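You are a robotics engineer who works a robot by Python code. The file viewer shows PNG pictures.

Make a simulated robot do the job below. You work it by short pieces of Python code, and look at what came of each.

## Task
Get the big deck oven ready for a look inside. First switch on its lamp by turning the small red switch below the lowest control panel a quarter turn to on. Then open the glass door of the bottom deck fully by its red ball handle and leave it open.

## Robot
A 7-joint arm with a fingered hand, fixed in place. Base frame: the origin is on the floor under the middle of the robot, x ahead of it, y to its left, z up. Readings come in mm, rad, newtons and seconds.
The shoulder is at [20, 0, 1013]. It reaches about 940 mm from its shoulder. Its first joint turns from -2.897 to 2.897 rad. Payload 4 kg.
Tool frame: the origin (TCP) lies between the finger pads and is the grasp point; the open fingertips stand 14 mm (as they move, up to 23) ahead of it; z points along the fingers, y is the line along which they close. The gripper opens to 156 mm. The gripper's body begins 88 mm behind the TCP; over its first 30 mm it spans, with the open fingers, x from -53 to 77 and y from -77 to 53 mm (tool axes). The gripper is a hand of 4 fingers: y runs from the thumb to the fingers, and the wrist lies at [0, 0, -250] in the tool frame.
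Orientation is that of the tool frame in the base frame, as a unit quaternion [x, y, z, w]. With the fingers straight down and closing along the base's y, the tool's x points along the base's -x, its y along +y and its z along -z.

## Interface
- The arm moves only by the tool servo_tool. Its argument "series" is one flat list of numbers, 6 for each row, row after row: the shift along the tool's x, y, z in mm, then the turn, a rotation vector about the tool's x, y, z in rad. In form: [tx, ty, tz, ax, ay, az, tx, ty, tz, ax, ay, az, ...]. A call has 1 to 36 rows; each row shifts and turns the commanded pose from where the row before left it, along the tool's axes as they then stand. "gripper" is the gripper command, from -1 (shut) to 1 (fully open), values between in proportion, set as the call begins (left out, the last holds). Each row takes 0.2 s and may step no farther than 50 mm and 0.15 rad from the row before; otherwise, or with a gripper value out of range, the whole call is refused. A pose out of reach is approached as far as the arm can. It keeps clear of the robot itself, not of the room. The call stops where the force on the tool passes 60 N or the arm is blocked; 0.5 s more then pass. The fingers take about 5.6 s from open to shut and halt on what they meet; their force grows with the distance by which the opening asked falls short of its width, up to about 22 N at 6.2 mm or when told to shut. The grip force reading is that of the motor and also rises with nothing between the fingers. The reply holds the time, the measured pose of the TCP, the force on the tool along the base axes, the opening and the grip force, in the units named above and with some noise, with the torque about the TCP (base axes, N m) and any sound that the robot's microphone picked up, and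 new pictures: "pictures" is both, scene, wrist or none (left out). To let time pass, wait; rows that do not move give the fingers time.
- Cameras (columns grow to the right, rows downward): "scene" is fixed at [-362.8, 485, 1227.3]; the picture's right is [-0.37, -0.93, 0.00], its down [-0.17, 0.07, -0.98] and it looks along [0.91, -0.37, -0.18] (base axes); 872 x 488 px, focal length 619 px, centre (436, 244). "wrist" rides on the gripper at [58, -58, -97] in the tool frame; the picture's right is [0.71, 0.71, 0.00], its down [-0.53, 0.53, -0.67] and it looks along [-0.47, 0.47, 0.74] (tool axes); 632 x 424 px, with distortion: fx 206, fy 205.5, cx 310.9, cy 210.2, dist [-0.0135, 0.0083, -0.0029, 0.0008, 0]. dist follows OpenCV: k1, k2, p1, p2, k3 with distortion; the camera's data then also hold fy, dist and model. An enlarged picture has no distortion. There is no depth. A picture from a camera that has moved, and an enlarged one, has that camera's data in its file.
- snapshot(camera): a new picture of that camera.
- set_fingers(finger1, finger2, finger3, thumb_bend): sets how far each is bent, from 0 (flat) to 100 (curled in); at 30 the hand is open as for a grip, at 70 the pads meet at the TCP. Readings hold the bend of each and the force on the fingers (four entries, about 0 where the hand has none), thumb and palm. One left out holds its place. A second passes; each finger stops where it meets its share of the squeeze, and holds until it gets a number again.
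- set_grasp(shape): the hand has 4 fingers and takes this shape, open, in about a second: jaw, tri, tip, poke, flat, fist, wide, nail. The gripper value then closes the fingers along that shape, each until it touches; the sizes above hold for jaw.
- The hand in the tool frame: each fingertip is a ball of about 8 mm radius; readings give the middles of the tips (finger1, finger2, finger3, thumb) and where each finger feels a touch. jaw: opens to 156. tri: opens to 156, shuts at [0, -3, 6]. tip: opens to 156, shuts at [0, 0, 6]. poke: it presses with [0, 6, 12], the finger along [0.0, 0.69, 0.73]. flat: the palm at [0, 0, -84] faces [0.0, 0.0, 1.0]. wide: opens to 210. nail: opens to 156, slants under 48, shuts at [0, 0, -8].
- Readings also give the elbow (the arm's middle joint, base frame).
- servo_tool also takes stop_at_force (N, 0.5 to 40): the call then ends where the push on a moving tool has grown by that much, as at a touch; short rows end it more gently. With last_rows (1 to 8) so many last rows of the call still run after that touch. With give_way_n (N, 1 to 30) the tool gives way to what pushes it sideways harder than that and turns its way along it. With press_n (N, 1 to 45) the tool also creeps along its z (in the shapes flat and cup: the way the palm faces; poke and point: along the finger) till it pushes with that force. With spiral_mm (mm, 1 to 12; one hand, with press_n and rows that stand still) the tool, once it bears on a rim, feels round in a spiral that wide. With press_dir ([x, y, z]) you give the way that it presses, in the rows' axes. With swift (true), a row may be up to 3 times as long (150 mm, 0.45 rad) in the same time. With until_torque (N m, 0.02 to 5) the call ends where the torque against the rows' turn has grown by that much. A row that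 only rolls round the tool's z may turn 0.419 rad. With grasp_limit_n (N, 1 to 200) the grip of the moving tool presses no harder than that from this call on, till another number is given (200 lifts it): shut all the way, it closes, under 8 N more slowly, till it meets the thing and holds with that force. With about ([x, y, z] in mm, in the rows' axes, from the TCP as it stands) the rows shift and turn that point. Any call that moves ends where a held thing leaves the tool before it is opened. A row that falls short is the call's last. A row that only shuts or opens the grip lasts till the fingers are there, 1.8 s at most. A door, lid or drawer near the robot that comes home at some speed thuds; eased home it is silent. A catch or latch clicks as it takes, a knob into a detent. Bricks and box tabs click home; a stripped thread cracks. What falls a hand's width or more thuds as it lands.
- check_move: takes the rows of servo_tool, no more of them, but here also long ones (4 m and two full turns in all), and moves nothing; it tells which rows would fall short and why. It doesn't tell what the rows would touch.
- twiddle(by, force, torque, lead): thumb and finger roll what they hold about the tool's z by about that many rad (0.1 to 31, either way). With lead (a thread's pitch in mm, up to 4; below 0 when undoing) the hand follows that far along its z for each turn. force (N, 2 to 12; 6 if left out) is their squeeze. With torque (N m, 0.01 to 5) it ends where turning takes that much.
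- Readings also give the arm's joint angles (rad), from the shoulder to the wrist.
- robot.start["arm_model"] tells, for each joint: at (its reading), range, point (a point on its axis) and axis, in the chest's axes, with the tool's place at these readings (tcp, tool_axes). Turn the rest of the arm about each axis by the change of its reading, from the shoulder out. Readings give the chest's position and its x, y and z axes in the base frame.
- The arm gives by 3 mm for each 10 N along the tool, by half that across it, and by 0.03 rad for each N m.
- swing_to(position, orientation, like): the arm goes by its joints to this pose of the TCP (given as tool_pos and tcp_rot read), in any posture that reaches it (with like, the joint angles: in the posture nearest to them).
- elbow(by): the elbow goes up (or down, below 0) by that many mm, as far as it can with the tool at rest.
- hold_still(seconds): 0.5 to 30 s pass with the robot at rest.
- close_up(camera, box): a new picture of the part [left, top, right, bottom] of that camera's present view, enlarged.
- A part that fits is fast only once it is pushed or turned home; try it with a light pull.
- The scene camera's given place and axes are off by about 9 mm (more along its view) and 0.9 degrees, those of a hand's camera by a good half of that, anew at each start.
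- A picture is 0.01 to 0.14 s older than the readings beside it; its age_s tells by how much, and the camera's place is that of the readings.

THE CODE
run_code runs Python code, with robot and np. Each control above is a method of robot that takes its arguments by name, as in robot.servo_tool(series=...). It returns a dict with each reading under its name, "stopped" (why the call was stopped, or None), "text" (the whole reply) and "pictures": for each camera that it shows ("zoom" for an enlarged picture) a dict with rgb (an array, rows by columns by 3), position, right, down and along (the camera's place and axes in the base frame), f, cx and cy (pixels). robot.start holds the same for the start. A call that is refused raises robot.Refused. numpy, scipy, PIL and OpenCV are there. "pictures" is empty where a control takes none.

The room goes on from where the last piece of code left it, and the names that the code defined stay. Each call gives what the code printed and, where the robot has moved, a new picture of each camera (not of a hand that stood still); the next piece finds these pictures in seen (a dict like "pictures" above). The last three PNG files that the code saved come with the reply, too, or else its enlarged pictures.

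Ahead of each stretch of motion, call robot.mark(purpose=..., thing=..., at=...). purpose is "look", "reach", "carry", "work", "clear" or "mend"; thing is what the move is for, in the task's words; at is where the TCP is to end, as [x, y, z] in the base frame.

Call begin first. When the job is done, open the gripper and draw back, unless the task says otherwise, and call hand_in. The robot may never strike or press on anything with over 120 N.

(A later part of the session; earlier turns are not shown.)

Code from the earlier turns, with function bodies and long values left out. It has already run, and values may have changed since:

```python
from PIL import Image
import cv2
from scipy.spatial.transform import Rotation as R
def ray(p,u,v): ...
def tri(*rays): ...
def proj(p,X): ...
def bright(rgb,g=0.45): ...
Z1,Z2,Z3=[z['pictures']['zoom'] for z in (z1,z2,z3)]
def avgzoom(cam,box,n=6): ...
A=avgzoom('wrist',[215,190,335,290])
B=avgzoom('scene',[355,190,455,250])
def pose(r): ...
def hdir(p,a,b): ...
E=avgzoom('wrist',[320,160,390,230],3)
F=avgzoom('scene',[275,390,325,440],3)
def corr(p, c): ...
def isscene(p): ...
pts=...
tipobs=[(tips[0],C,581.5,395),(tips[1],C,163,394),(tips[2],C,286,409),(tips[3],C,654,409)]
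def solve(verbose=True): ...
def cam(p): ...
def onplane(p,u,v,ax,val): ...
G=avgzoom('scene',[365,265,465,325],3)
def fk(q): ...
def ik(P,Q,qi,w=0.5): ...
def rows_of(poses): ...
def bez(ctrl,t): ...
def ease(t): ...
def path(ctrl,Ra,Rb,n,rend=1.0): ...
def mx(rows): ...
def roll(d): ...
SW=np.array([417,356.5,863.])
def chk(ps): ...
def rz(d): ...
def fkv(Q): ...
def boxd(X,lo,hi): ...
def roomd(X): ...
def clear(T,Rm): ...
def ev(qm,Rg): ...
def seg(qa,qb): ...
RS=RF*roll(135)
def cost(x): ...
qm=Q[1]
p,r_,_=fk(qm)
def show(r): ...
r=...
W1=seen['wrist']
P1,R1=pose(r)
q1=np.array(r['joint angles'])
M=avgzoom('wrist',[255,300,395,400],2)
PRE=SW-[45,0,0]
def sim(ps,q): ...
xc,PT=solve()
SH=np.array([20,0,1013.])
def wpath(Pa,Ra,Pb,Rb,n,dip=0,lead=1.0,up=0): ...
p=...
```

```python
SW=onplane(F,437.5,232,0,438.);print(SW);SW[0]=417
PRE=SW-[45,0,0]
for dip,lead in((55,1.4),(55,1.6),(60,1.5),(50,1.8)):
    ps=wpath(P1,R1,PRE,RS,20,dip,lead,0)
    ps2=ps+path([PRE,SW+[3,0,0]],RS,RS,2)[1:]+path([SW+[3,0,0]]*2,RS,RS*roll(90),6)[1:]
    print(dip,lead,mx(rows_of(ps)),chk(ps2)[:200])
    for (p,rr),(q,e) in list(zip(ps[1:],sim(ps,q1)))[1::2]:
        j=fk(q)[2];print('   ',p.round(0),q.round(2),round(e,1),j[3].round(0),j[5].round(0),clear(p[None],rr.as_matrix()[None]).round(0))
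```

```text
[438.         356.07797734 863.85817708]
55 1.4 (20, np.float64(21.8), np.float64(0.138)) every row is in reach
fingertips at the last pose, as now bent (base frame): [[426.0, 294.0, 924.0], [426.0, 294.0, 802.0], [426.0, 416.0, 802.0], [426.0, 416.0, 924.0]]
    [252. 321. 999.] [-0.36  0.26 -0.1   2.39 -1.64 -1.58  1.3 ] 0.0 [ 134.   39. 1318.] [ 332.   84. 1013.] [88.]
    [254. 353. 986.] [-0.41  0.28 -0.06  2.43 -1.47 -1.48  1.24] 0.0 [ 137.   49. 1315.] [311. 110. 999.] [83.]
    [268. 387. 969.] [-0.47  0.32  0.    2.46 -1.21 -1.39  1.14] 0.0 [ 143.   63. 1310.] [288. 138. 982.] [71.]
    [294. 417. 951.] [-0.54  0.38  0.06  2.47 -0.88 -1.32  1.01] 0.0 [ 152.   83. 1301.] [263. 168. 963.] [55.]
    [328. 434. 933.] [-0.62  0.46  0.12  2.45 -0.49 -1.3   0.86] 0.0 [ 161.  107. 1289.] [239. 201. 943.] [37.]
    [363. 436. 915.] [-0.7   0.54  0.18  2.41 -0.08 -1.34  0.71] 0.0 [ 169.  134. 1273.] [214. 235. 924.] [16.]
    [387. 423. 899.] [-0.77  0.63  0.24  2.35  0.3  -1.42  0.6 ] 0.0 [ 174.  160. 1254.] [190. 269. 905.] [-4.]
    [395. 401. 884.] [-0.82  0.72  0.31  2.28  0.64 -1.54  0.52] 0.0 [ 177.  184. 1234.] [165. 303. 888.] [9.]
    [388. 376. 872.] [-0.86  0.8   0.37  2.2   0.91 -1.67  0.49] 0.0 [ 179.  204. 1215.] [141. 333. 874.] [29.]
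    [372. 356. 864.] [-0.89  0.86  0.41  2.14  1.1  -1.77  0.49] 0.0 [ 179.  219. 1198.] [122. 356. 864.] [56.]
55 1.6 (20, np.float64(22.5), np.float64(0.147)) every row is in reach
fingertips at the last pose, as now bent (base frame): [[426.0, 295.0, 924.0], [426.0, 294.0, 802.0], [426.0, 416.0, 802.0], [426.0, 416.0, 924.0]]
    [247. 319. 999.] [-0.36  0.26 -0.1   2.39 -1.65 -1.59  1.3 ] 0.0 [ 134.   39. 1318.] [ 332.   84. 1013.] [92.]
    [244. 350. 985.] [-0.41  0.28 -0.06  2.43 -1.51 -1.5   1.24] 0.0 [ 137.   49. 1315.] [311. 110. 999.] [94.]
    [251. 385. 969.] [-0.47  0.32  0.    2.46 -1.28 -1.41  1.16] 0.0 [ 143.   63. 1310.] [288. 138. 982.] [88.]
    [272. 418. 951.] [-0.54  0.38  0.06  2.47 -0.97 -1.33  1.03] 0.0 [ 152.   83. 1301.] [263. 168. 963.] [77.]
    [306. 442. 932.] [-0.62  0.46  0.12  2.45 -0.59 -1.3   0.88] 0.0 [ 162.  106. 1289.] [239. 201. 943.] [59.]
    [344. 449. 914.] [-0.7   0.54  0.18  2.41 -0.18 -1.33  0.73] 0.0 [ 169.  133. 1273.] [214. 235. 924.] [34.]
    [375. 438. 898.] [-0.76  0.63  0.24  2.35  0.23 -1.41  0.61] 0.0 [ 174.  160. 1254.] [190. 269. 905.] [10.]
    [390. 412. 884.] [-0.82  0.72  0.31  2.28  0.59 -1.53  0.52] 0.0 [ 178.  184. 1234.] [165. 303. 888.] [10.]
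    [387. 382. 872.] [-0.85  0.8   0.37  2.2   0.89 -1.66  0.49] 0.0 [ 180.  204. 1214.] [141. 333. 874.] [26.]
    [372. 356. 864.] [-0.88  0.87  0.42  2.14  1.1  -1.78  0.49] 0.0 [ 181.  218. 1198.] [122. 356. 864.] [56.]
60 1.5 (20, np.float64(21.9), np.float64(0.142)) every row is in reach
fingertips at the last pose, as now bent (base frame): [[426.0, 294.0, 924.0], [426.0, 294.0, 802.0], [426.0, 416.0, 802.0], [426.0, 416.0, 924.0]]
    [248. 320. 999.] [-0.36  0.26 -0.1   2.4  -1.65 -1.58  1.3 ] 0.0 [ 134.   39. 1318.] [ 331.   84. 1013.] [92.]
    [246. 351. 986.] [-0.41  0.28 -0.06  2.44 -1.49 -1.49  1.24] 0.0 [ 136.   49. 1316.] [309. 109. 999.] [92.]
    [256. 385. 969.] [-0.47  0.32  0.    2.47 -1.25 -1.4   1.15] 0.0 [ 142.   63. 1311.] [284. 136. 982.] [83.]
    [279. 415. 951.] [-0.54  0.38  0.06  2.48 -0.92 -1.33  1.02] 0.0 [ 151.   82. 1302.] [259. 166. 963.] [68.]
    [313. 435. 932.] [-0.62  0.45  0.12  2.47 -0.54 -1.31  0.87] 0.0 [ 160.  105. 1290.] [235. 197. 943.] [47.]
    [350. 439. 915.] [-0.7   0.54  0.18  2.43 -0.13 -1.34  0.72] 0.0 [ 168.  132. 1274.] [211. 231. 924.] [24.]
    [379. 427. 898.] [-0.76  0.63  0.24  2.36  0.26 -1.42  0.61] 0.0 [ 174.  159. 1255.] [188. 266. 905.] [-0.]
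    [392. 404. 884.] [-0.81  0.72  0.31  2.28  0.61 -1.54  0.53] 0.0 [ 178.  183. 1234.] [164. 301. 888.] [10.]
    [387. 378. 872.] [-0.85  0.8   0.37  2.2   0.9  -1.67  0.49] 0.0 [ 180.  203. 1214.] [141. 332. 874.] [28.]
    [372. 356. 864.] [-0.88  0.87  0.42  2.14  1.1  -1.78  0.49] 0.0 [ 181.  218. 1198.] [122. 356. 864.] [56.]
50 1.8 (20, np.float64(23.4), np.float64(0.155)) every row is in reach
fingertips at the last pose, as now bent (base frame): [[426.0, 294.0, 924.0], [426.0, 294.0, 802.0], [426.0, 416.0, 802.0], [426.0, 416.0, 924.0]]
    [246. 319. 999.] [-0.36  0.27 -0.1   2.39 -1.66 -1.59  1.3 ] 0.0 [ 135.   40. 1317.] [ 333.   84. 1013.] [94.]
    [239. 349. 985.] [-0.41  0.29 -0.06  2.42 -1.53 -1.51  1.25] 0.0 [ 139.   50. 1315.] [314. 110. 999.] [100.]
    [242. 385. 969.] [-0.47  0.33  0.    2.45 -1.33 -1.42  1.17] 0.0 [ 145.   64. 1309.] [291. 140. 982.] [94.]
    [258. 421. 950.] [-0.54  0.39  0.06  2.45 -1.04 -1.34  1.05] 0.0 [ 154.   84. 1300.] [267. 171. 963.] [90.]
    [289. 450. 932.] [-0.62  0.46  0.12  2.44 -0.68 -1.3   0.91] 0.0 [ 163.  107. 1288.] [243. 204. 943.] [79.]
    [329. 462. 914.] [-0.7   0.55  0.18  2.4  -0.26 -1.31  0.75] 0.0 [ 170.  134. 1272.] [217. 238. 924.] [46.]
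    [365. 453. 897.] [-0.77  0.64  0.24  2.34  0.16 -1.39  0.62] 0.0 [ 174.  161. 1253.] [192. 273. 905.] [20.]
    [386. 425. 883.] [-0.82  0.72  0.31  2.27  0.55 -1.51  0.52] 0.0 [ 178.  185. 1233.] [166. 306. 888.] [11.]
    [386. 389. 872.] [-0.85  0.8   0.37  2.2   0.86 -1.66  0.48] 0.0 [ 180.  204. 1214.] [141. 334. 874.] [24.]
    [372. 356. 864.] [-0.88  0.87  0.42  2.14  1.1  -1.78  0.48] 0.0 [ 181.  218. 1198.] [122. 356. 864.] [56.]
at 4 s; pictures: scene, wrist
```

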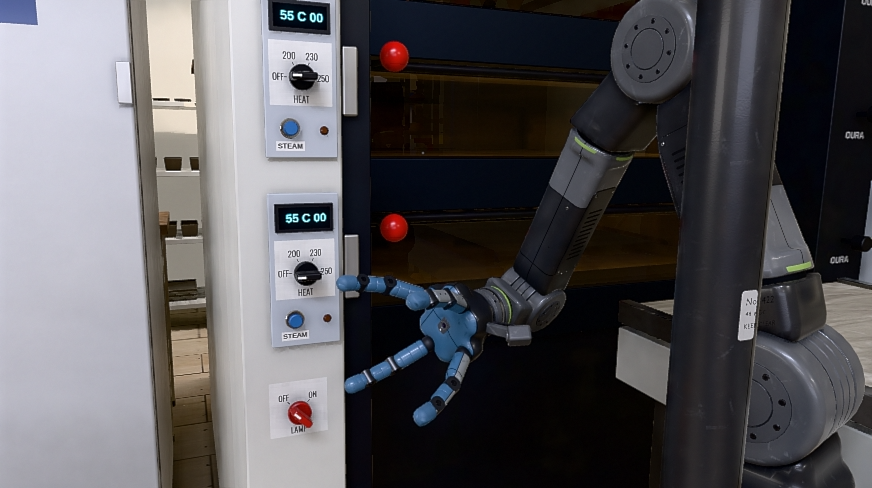

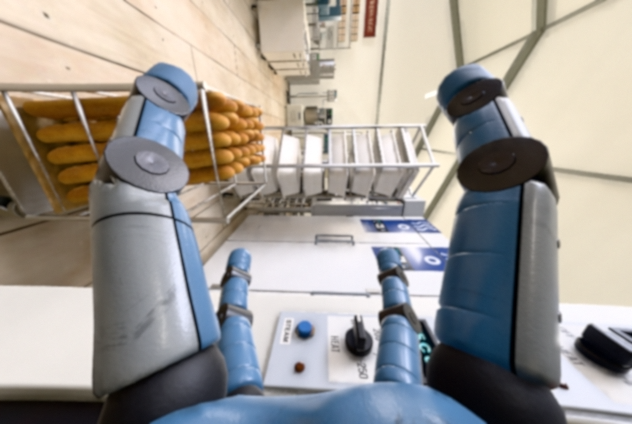

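```python
ps=wpath(P1,R1,PRE,RS,20,50,1.5,0)
ps=[(np.r_[P1[0]+(PRE[0]-P1[0])*(lambda t:3*t*t-2*t**3)((i/20)**1.15),p[1:]],rr) for i,(p,rr) in enumerate(ps)]
ps2=ps+path([PRE,SW+[3,0,0]],RS,RS,2)[1:]+path([SW+[3,0,0]]*2,RS,RS*roll(90),6)[1:]
c=chk(ps2);cl=clear(np.array([p for p,_ in ps]),np.array([rr.as_matrix() for _,rr in ps]))
print(c[:100],cl.round(0),mx(rows_of(ps)),max(q[3] for q,e in sim(ps,q1)))
def gv(w): return 2*w/156-1
if c.startswith('every') and cl.min()>25:
    r=robot.servo_tool(series=rows_of(ps),gripper=gv(52));show(r)
```

```text
every row is in reach
fingertips at the last pose, as now bent (base frame): [[426.0, 294.0, 924.0], [83. 82. 80. 77. 72. 68. 65. 64. 63. 61. 57. 50. 41. 31. 23. 20. 24. 28.
 36. 47. 56.] (20, np.float64(20.6), np.float64(0.142)) 2.4707454413221948
at 4 s; pictures: scene, wrist
```

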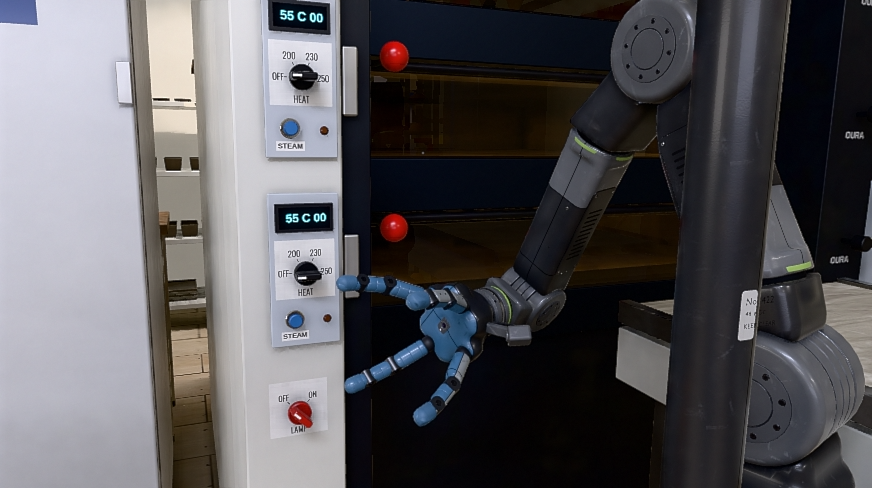

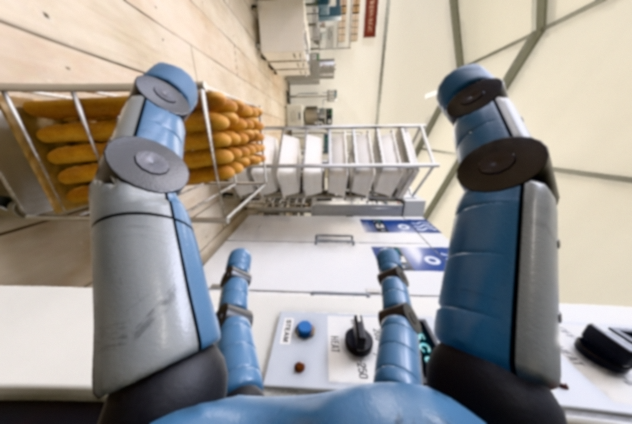

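```python
r=robot.servo_tool(series=rows_of(ps),gripper=gv(52));show(r)
N=avgzoom('wrist',[240,110,380,210],2);Image.fromarray(N['rgb'].astype(np.uint8)).resize((1264,842),Image.LANCZOS).save('a.png')
O=avgzoom('scene',[240,365,380,488],2);Image.fromarray(O['rgb'].astype(np.uint8)).save('b.png')
print(proj(cam(N),SW)*2,proj(cam(N),PT['mark'])*2)
```

```text
{'stopped': None, 'clock': 8.4, 'tool_pos': [371.1, 355.5, 863.0], 'tcp_rot': [0.654, 0.269, 0.653, 0.272], 'ft_force': [0.1, 0.6, 0.5], 'ft_torque': [-0.01, 0.03, -0.01], 'gripper_width': 51.8, 'grasp_force': 0.1, 'shape': 'jaw', 'bend': [57.0, 57.0, 57.0, 57.0], 'finger forces': [0.0, 0.0, 0.0, 0.1, 0.0, 0.0], 'fingertips': [[33.7, 0.2, 5.9], [-0.1, 33.6, 6.4], [-33.9, 0.5, 5.9], [-0.5, -34.0, 5.6]], 'joint angles': [-0.866, 0.878, 0.431, 2.135, 1.091, -1.791, 0.487], 'elbow': [184.6, 216.8, 1194.4], "joints allow a turn about the tool's z of": [2.618, -3.491]}
[658.49306883 502.1554229 ] [735.43348485 440.73341929]
at 8 s; pictures: scene, wrist, a.png, b.png
```

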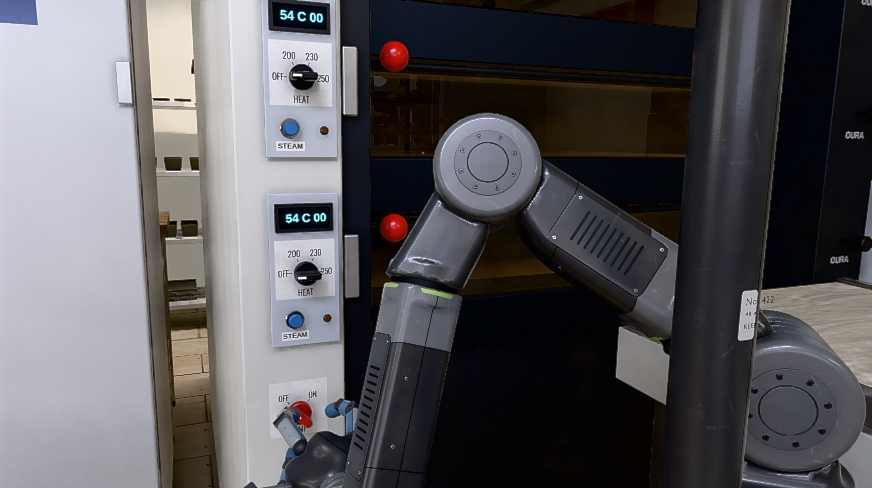

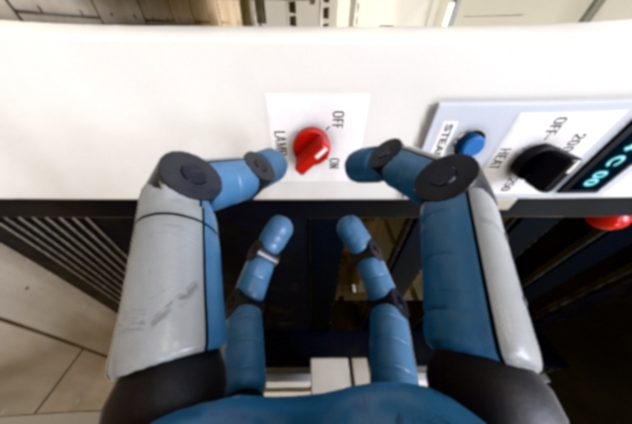

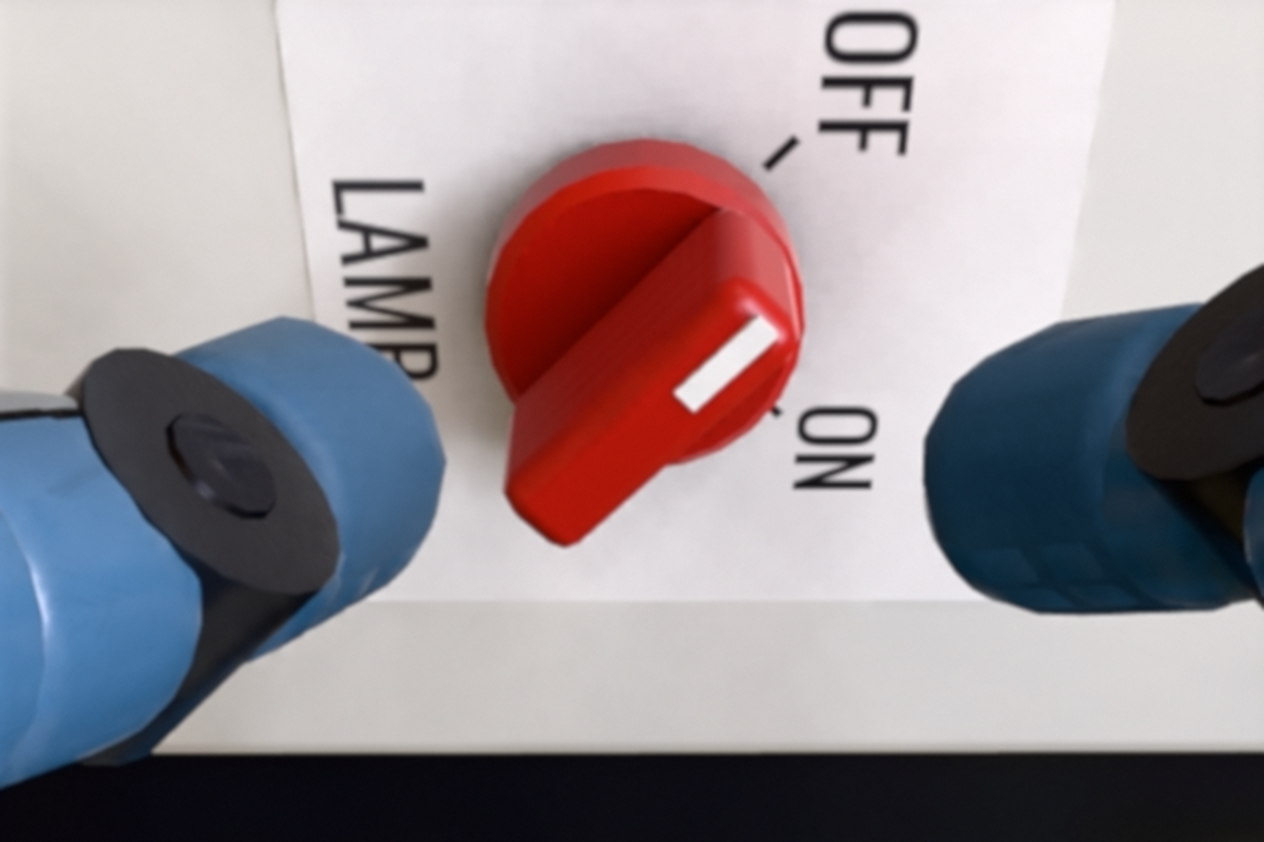

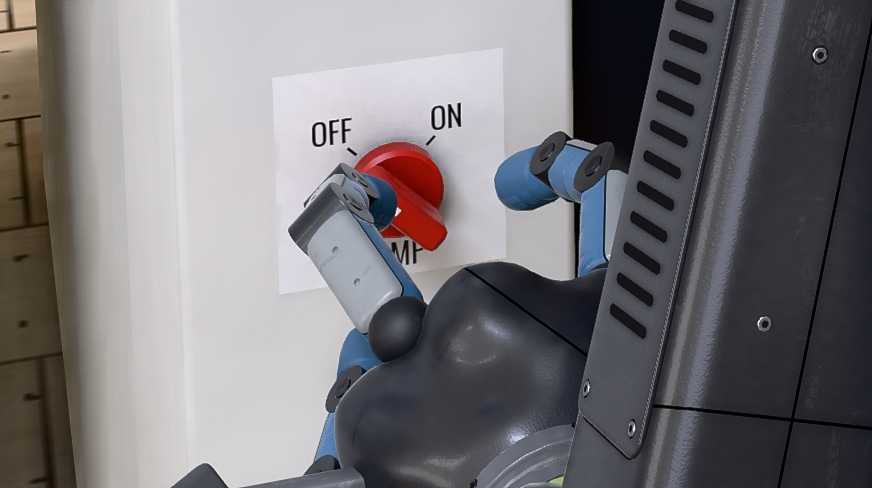

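```python
W2=seen['wrist'];r2=r;P2,R2=pose(r)
N2=avgzoom('wrist',[215,130,415,270],2);im=np.array(Image.fromarray(bright(N2['rgb'],0.7)).resize((1264,842),Image.LANCZOS))
tips2=P2+R2.apply(r['fingertips'])
for t in tips2:
    uv=proj(N2,t)*2;d=(t-N2['position'])@N2['along'];print(uv.round(0),round(16*N2['f']/d))
    cv2.circle(im,tuple(int(v) for v in uv),int(16*N2['f']/d),(0,255,0),1)
Image.fromarray(im).save('a.png')
N3=avgzoom('wrist',[420,90,632,240],2);Image.fromarray(bright(N3['rgb'],0.8)).resize((1264,842),Image.LANCZOS).save('b.png')
N4=avgzoom('wrist',[245,80,385,180],2);Image.fromarray(bright(N4['rgb'],1.5)).resize((1264,842),Image.LANCZOS).save('c.png')
print(N2['rgb'].shape,N3['rgb'].shape,N4['rgb'].shape,N['rgb'].shape,M['rgb'].shape,A['rgb'].shape,E['rgb'].shape)
print([proj(cam(O),t).round(0) for t in tips2])
```

```text
[874. 209.] 87
[814. 566.] 68
[414. 573.] 68
[350. 212.] 87
(421, 632, 3) (421, 632, 3) (421, 632, 3) (421, 632, 3) (421, 632, 3) (421, 632, 3) (421, 632, 3)
[array([354., 215.]), array([505., 193.]), array([509., 332.]), array([358., 360.])]
at 8 s; pictures: a.png, b.png, c.png
```

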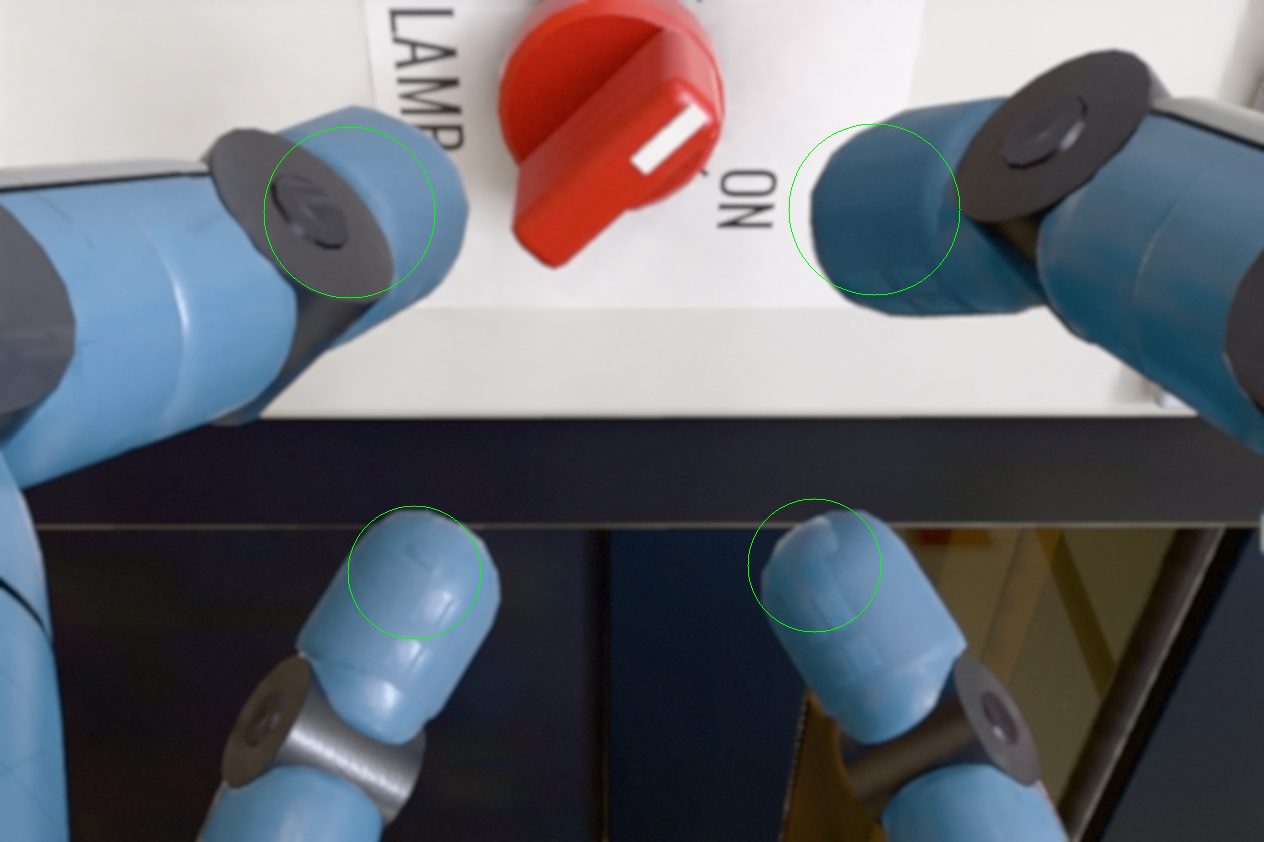

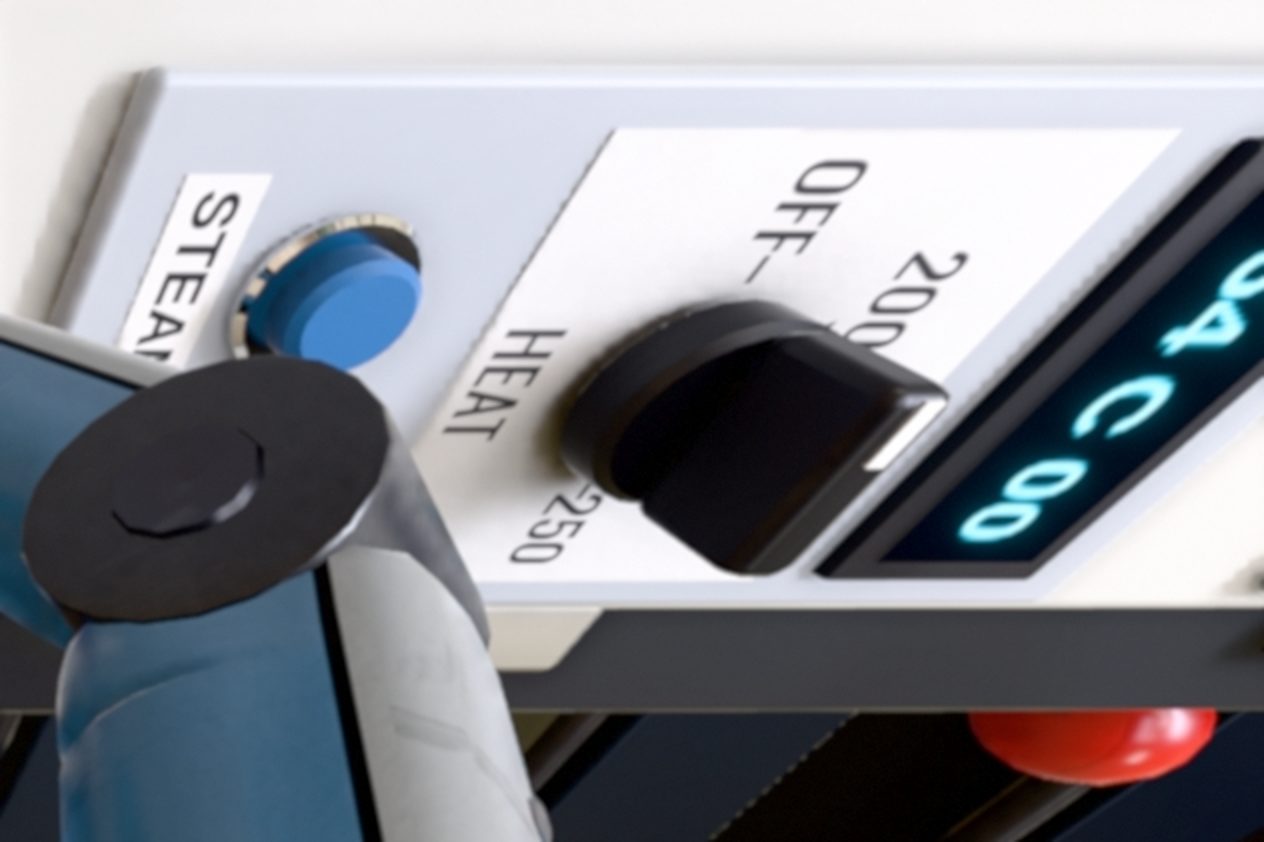

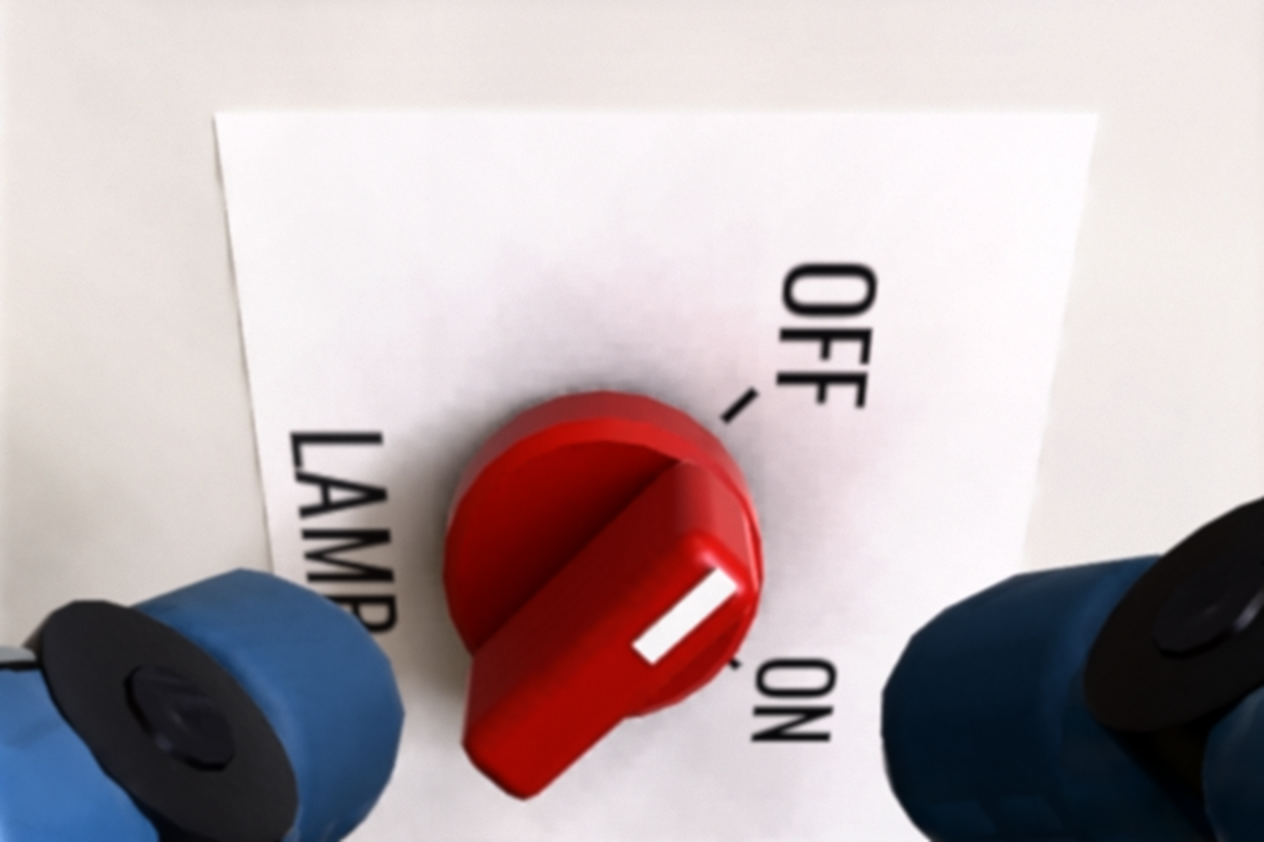

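```python
pts['mark'].append((N,727/2,364/2));pts['plTL'].append((N4,1097/2,113/2))
pts['plBL']=[(Z1,268,424),(N4,214/2,113/2)]
pts['tick']=[(F,327,129),(N4,740/2,405/2)]
pts['steam'].append((N3,358/2,321/2));pts['heatBL'].append((N3,614/2,129/2))
pts['heatTL']=[(Z2,36,261),(N3,1183/2,128/2)]
tipobs+=[(tips2[0],N2,902/2,211/2),(tips2[1],N2,833/2,576/2),(tips2[2],N2,430/2,577/2),(tips2[3],N2,376/2,211/2),(tips2[1],O,517,184)]
xc,PT=solve()
print(np.mean([PT[k] for k in('plTL','plTR','plBL','plBR')],0))
for x in(436,438,440,442):
    print(x,onplane(N,486/2,315/2,0,x).round(1),onplane(N,803/2,315/2,0,x).round(1),onplane(N,645/2,165/2,0,x).round(1),onplane(N,660/2,465/2,0,x).round(1),onplane(N,645/2,190/2,0,x).round(1))
xm=PT['mark'][0]+1
print([onplane(N,u/2,v/2,0,xm).round(1) for u,v in[(503,490),(567,548),(738,280),(800,335)]])
```

```text
scene [-0.3 -2.   2.1] [ 0.85 -0.18 -0.78] wrist [-3.  -0.1  2.7] [ 0.28  0.24 -0.1 ] yaw 0.36
ball [ 521.7  199.7 1098.5] [1.4 0.7 0.9]
lever [ 626.6  200.8 1097.9] [2.1 1.  1.3]
plTR [451.3 319.4 904.3] [1.6 0.7 1. ]
plTL [451.1 397.7 904.4] [1.3 0.5 0.6]
plBR [450.8 319.7 826.7] [1.8 0.8 1.3]
mark [419.3 365.4 867.6] [1.1 0.6 0.6]
steam [436.5 361.8 992.8] [0.7 0.4 0.5]
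led [444.  318.8 990.7] [1.  0.5 0.6]
hTL [ 462.8  289.1 1099.7] [1.1 0.6 0.7]
hBR [ 464.6  270.4 1010.2] [1.3 0.7 0.9]
heatBR [ 445.1  307.7 1021.1] [1.  0.5 0.6]
heatBL [ 445.4  385.5 1020.9] [0.7 0.4 0.5]
plBL [454.  397.1 825.4] [3.2 0.8 1. ]
tick [451.3 372.  874.1] [1.7 0.7 0.6]
heatTL [ 444.6  385.7 1098.6] [0.9 0.5 0.7]
[-0.  -0.3  0.2  1.2 -0.3 -1.1 -0.9 -0.   0.8  0.7  0.6 -0.3 -0.1 -0.1
 -0.  -0.2  0.4  0.6  0.2  1.1 -0.1 -0.1 -0.1 -0.2 -0.3 -0.1  1.   1.9
 -0.3  0.3 -0.3 -0.2 -0.2 -1.   0.1  0.   0.1  0.1 -0.  -0.1  0.7  0.3
  0.3 -0.1  0.3  0.  -0.  -0.4  0.3 -0.3 -0.7  0.1 -0.2 -0.3  0.   0.
  0.   0.1 -0.2 -0.2 -0.1 -0.4 -0.  -0.6 -0.2 -0.2 -0.4 -0.5  0.3  0.5
  0.   0.5  0.2 -0.2 -0.1 -0.  -0.   0.1 -0.1 -0.1 -0.   0.1 -0.5 -0.
 -0.   0.2  0.1 -0.3  0.9  0.1  0.6  0.2 -0.7  0.1  0.5  0.   0.5 -0.1
  0.1  0.4 -0.3  0.2 -0.9  0.8  0.5  0.3  0.6  0.1  0.2  1.3  1.1  0.
 -0.4 -0. ]
[451.78715477 358.4747961  865.19034382]
436 [436.  362.2 845.3] [436.  362.1 875.7] [436.  376.5 860.5] [436.  346.  862.1] [436.  374.2 860.5]
438 [438.  361.2 845.1] [438.  361.2 875.9] [438.  375.7 860.5] [438.  344.9 862.2] [438.  373.4 860.5]
440 [440.  360.3 844.9] [440.  360.3 876.1] [440.  375.  860.5] [440.  343.7 862.2] [440.  372.7 860.5]
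442 [442.  359.4 844.7] [442.  359.4 876.4] [442.  374.2 860.5] [442.  342.6 862.2] [442.  371.9 860.5]
[array([420.3, 352.3, 847.3]), array([420.3, 346. , 853. ]), array([420.3, 372.6, 868.4]), array([420.3, 367.6, 874. ])]
at 8 s; pictures: none, as the robot has not moved
```

```python
GS=np.array([423.,358.7,860.6])
robot.mark(purpose='reach',thing='small red lamp switch',at=GS.tolist())
ps=path([P2,[395,GS[1],GS[2]],GS],R2,RS,5)
r=robot.servo_tool(series=rows_of(ps),gripper=gv(44),stop_at_force=8);show(r)
if r['stopped'] is None:
    r=robot.servo_tool(series=[0]*6,gripper=-1,grasp_limit_n=18);show(r)
N=avgzoom('wrist',[235,130,395,260],1);Image.fromarray(N['rgb'].astype(np.uint8)).resize((1264,842),Image.LANCZOS).save('a.png')
```

```text
{'stopped': None, 'clock': 10.9, 'tool_pos': [423.1, 359.1, 858.9], 'tcp_rot': [0.653, 0.272, 0.654, 0.268], 'ft_force': [-0.7, 0.2, -0.9], 'ft_torque': [0.0, 0.01, 0.03], 'gripper_width': 43.1, 'grasp_force': 0.1, 'shape': 'jaw', 'bend': [59.0, 59.0, 59.0, 59.0], 'finger forces': [0.1, 0.0, 0.0, 0.1, 0.0, 0.0], 'fingertips': [[28.7, 0.1, 6.5], [0.3, 29.7, 6.2], [-29.8, -0.3, 5.7], [-0.1, -29.1, 5.8]], 'joint angles': [-0.815, 0.887, 0.367, 2.065, 0.995, -1.695, 0.45], 'elbow': [199.8, 208.7, 1193.0], "joints allow a turn about the tool's z of": [2.793, -3.491]}
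{'stopped': None, 'clock': 12.9, 'tool_pos': [422.2, 360.3, 857.7], 'tcp_rot': [0.653, 0.271, 0.654, 0.268], 'ft_force': [2.2, 0.5, -0.1], 'mean force': [0.57, -0.21, -0.08], 'ft_torque': [-0.04, 0.0, 0.02], 'gripper_width': 14.1, 'grasp_force': 17.7, 'shape': 'jaw', 'bend': [63.0, 69.0, 64.0, 68.0], 'finger forces': [15.3, 15.4, 15.5, 0.0, 15.1, 0.0], 'fingertips': [[21.4, -0.1, 6.2], [1.4, 9.9, 5.5], [-20.0, -0.1, 6.0], [-0.3, -10.1, 4.9]], 'touch': [[18.0, 0.0, 5.6], [-0.1, 5.2, 5.1], [-14.7, 0.2, 5.5], [-0.1, -4.5, 4.6]], 'joint angles': [-0.815, 0.887, 0.367, 2.065, 0.995, -1.695, 0.45], 'elbow': [197.4, 208.3, 1192.1], "joints allow a turn about the tool's z of": [2.793, -3.491]}
at 13 s; pictures: scene, wrist, a.png
```

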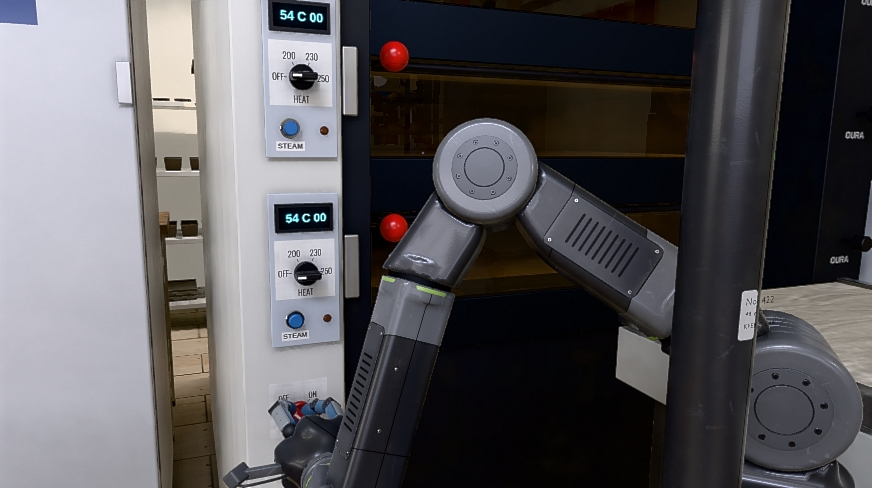

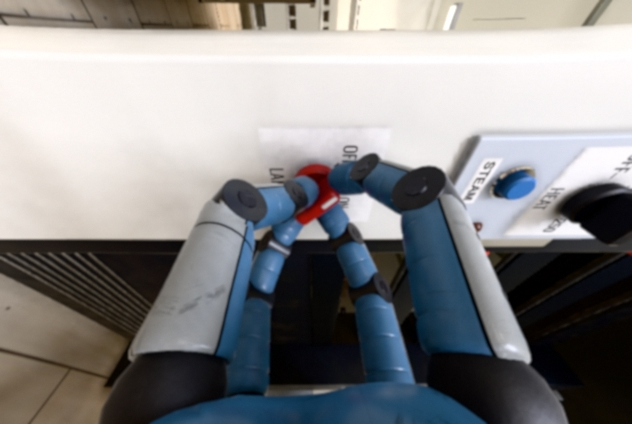

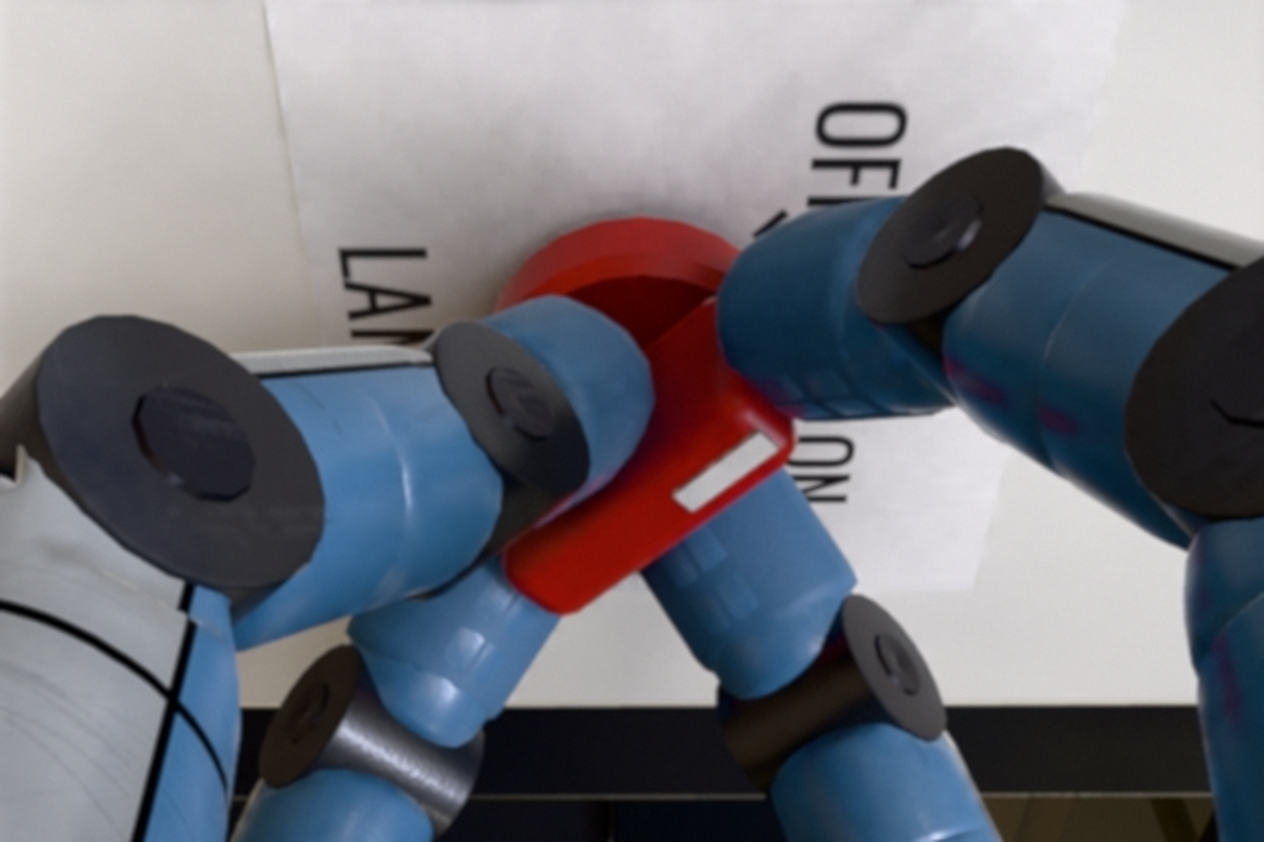

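```python
robot.mark(purpose='work',thing='small red lamp switch',at=GS.tolist())
ps=path([GS,GS],RS,RS*roll(91),14)
r=robot.servo_tool(series=rows_of(ps),until_torque=0.6);show(r)
N=avgzoom('wrist',[235,130,395,260],1);Image.fromarray(N['rgb'].astype(np.uint8)).resize((1264,842),Image.LANCZOS).save('a.png')
print(np.degrees((RS.inv()*pose(r)[1]).as_rotvec()))
```

```text
{'stopped': None, 'clock': 16.2, 'tool_pos': [423.7, 360.7, 859.8], 'tcp_rot': [0.654, -0.27, 0.651, -0.275], 'ft_force': [0.6, 2.8, -2.4], 'ft_torque': [-0.08, -0.01, -0.02], 'gripper_width': 14.2, 'grasp_force': 17.9, 'shape': 'jaw', 'bend': [64.0, 69.0, 64.0, 68.0], 'finger forces': [16.1, 17.2, 17.1, 0.0, 16.0, 0.0], 'fingertips': [[20.8, -0.1, 6.8], [1.4, 9.9, 5.5], [-20.5, -0.1, 6.0], [-0.3, -10.1, 4.9]], 'touch': [[16.0, -0.3, 5.9], [0.2, 4.4, 5.2], [-15.9, -0.4, 5.6], [-1.2, -4.1, 4.8]], 'joint angles': [-0.639, 0.949, 0.548, 2.066, 0.878, -1.803, 1.941], 'elbow': [237.1, 185.3, 1176.7], "joints allow a turn about the tool's z of": [1.222, -5.236], 'heard': 'click'}
[ 5.19474040e-01 -7.73000051e-02  9.03326647e+01]
at 16 s; pictures: scene, wrist, a.png
```

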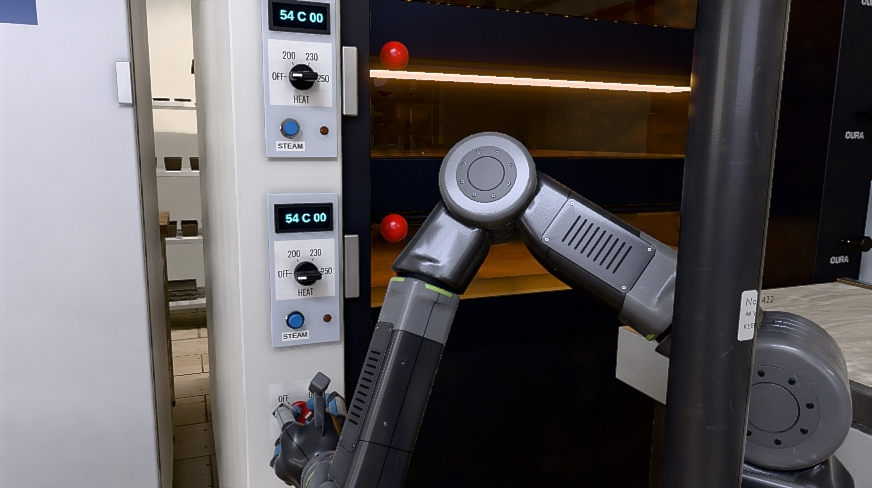

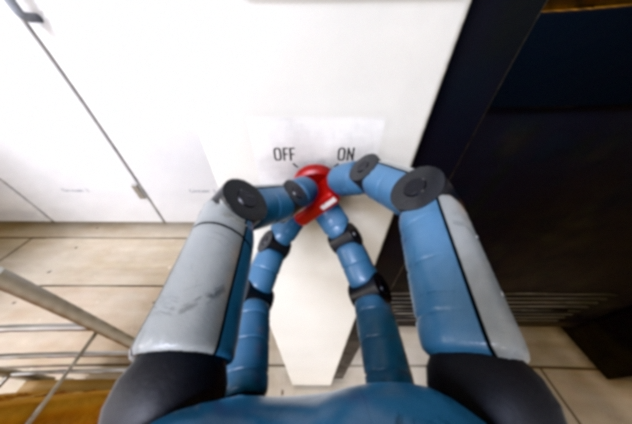

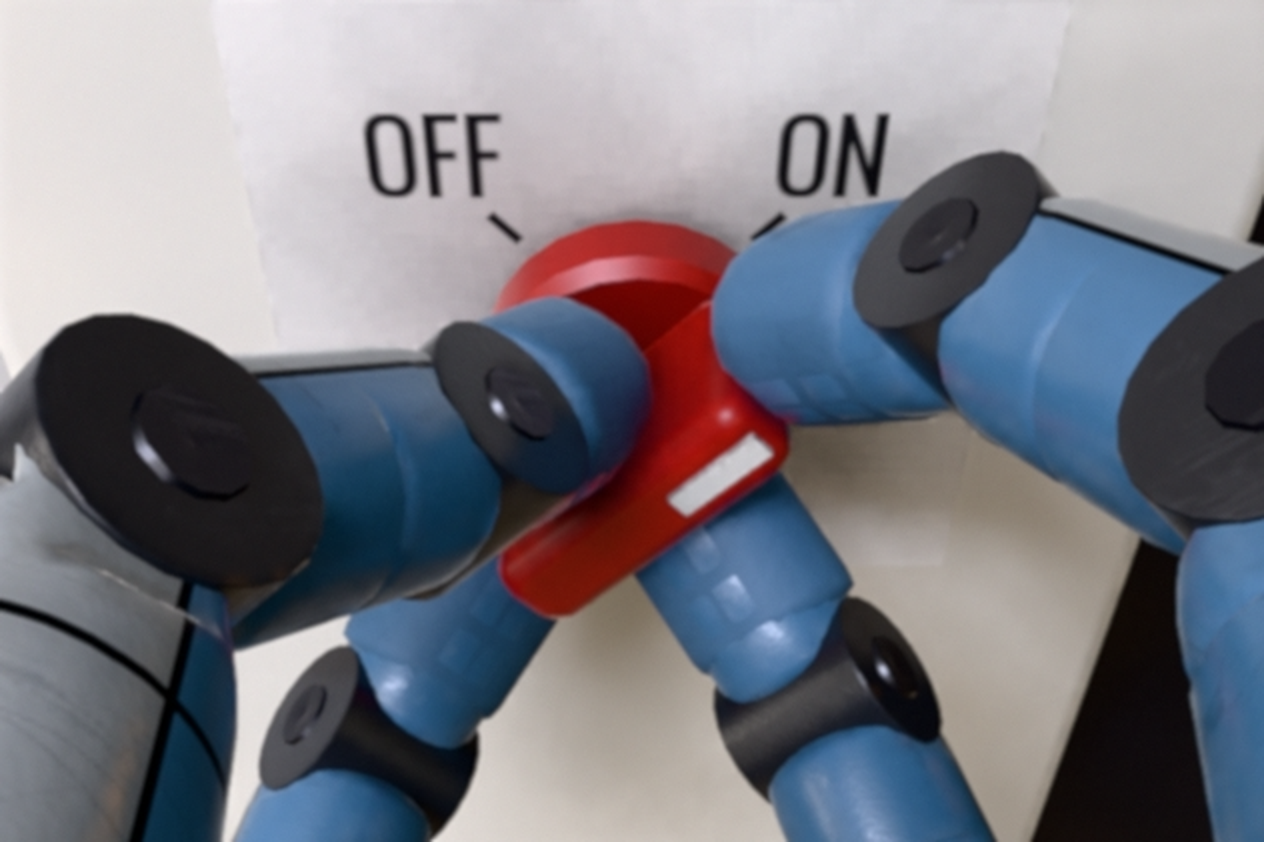

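```python
r3=r;P3,R3=pose(r);q3=np.array(r['joint angles'])
# front edge of the side wall: vertical line seen from three places
def vline(*obs):
    A_=[];b_=[]
    for p,u,v in obs:
        o,d=ray(cam(p),u,v);n=np.array([-d[1],d[0]])/np.hypot(d[0],d[1]);A_.append(n);b_.append(n@o[:2])
    return np.linalg.lstsq(np.array(A_),np.array(b_),rcond=None)[0]
print('edge',vline((B,160,300),(A,1015/2,400/2),(N3,700/2,711/2)))
for uv in [(600,700),(665,268),(690,95)]: print(onplane(A,uv[0]/2,uv[1]/2,1,250).round(1))
def yline(*obs):
    A_=[];b_=[]
    for p,u,v in obs:
        o,d=ray(cam(p),u,v);n=np.array([-d[2],d[0]])/np.hypot(d[0],d[2]);A_.append(n);b_.append(n@o[[0,2]])
    return np.linalg.lstsq(np.array(A_),np.array(b_),rcond=None)[0]
print('rod',yline((B,600,223),(A,150/2,447/2)))
print('sill edge',yline((G,400,317),(A,450/2,125/2)))
print('upper fascia edge',yline((B,600,170),(A,150/2,480/2)))
# knuckles of finger1 at opening 52 (hub on the camera side)
for a,b in[((O,300,233),(N3,190/2,478/2)),((O,316,200),(N2,1043/2,132/2))]:
    X,e=tri(ray(cam(a[0]),*a[1:]),ray(cam(b[0]),*b[1:]));print(R2.inv().apply(X-P2).round(1),e)
for b in[(N3,190/2,478/2),(N2,1043/2,132/2)]:
    o,d=ray(cam(b[0]),*b[1:]);o=R2.inv().apply(o-P2);d=R2.inv().apply(d);print((o+d*(-11-o[1])/d[1]).round(1))
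```

```text
edge [471.48741222 249.27952048]
[ 625.   250.  1109.6]
[627.6 250.  944. ]
[629.8 250.  849.1]
rod [ 627.78191293 1098.79022141]
sill edge [621.4169862 949.616386 ]
upper fascia edge [ 622.42170355 1110.68682185]
[ 60.3  -5.4 -37.9] [1.8646450529543654, 1.8646450529543315]
[48.8 -3.8 -2. ] [2.0190319992473365, 2.019031999247394]
[ 58.  -11.  -44.8]
[ 47.9 -11.  -15.6]
at 16 s; pictures: none, as the robot has not moved
```

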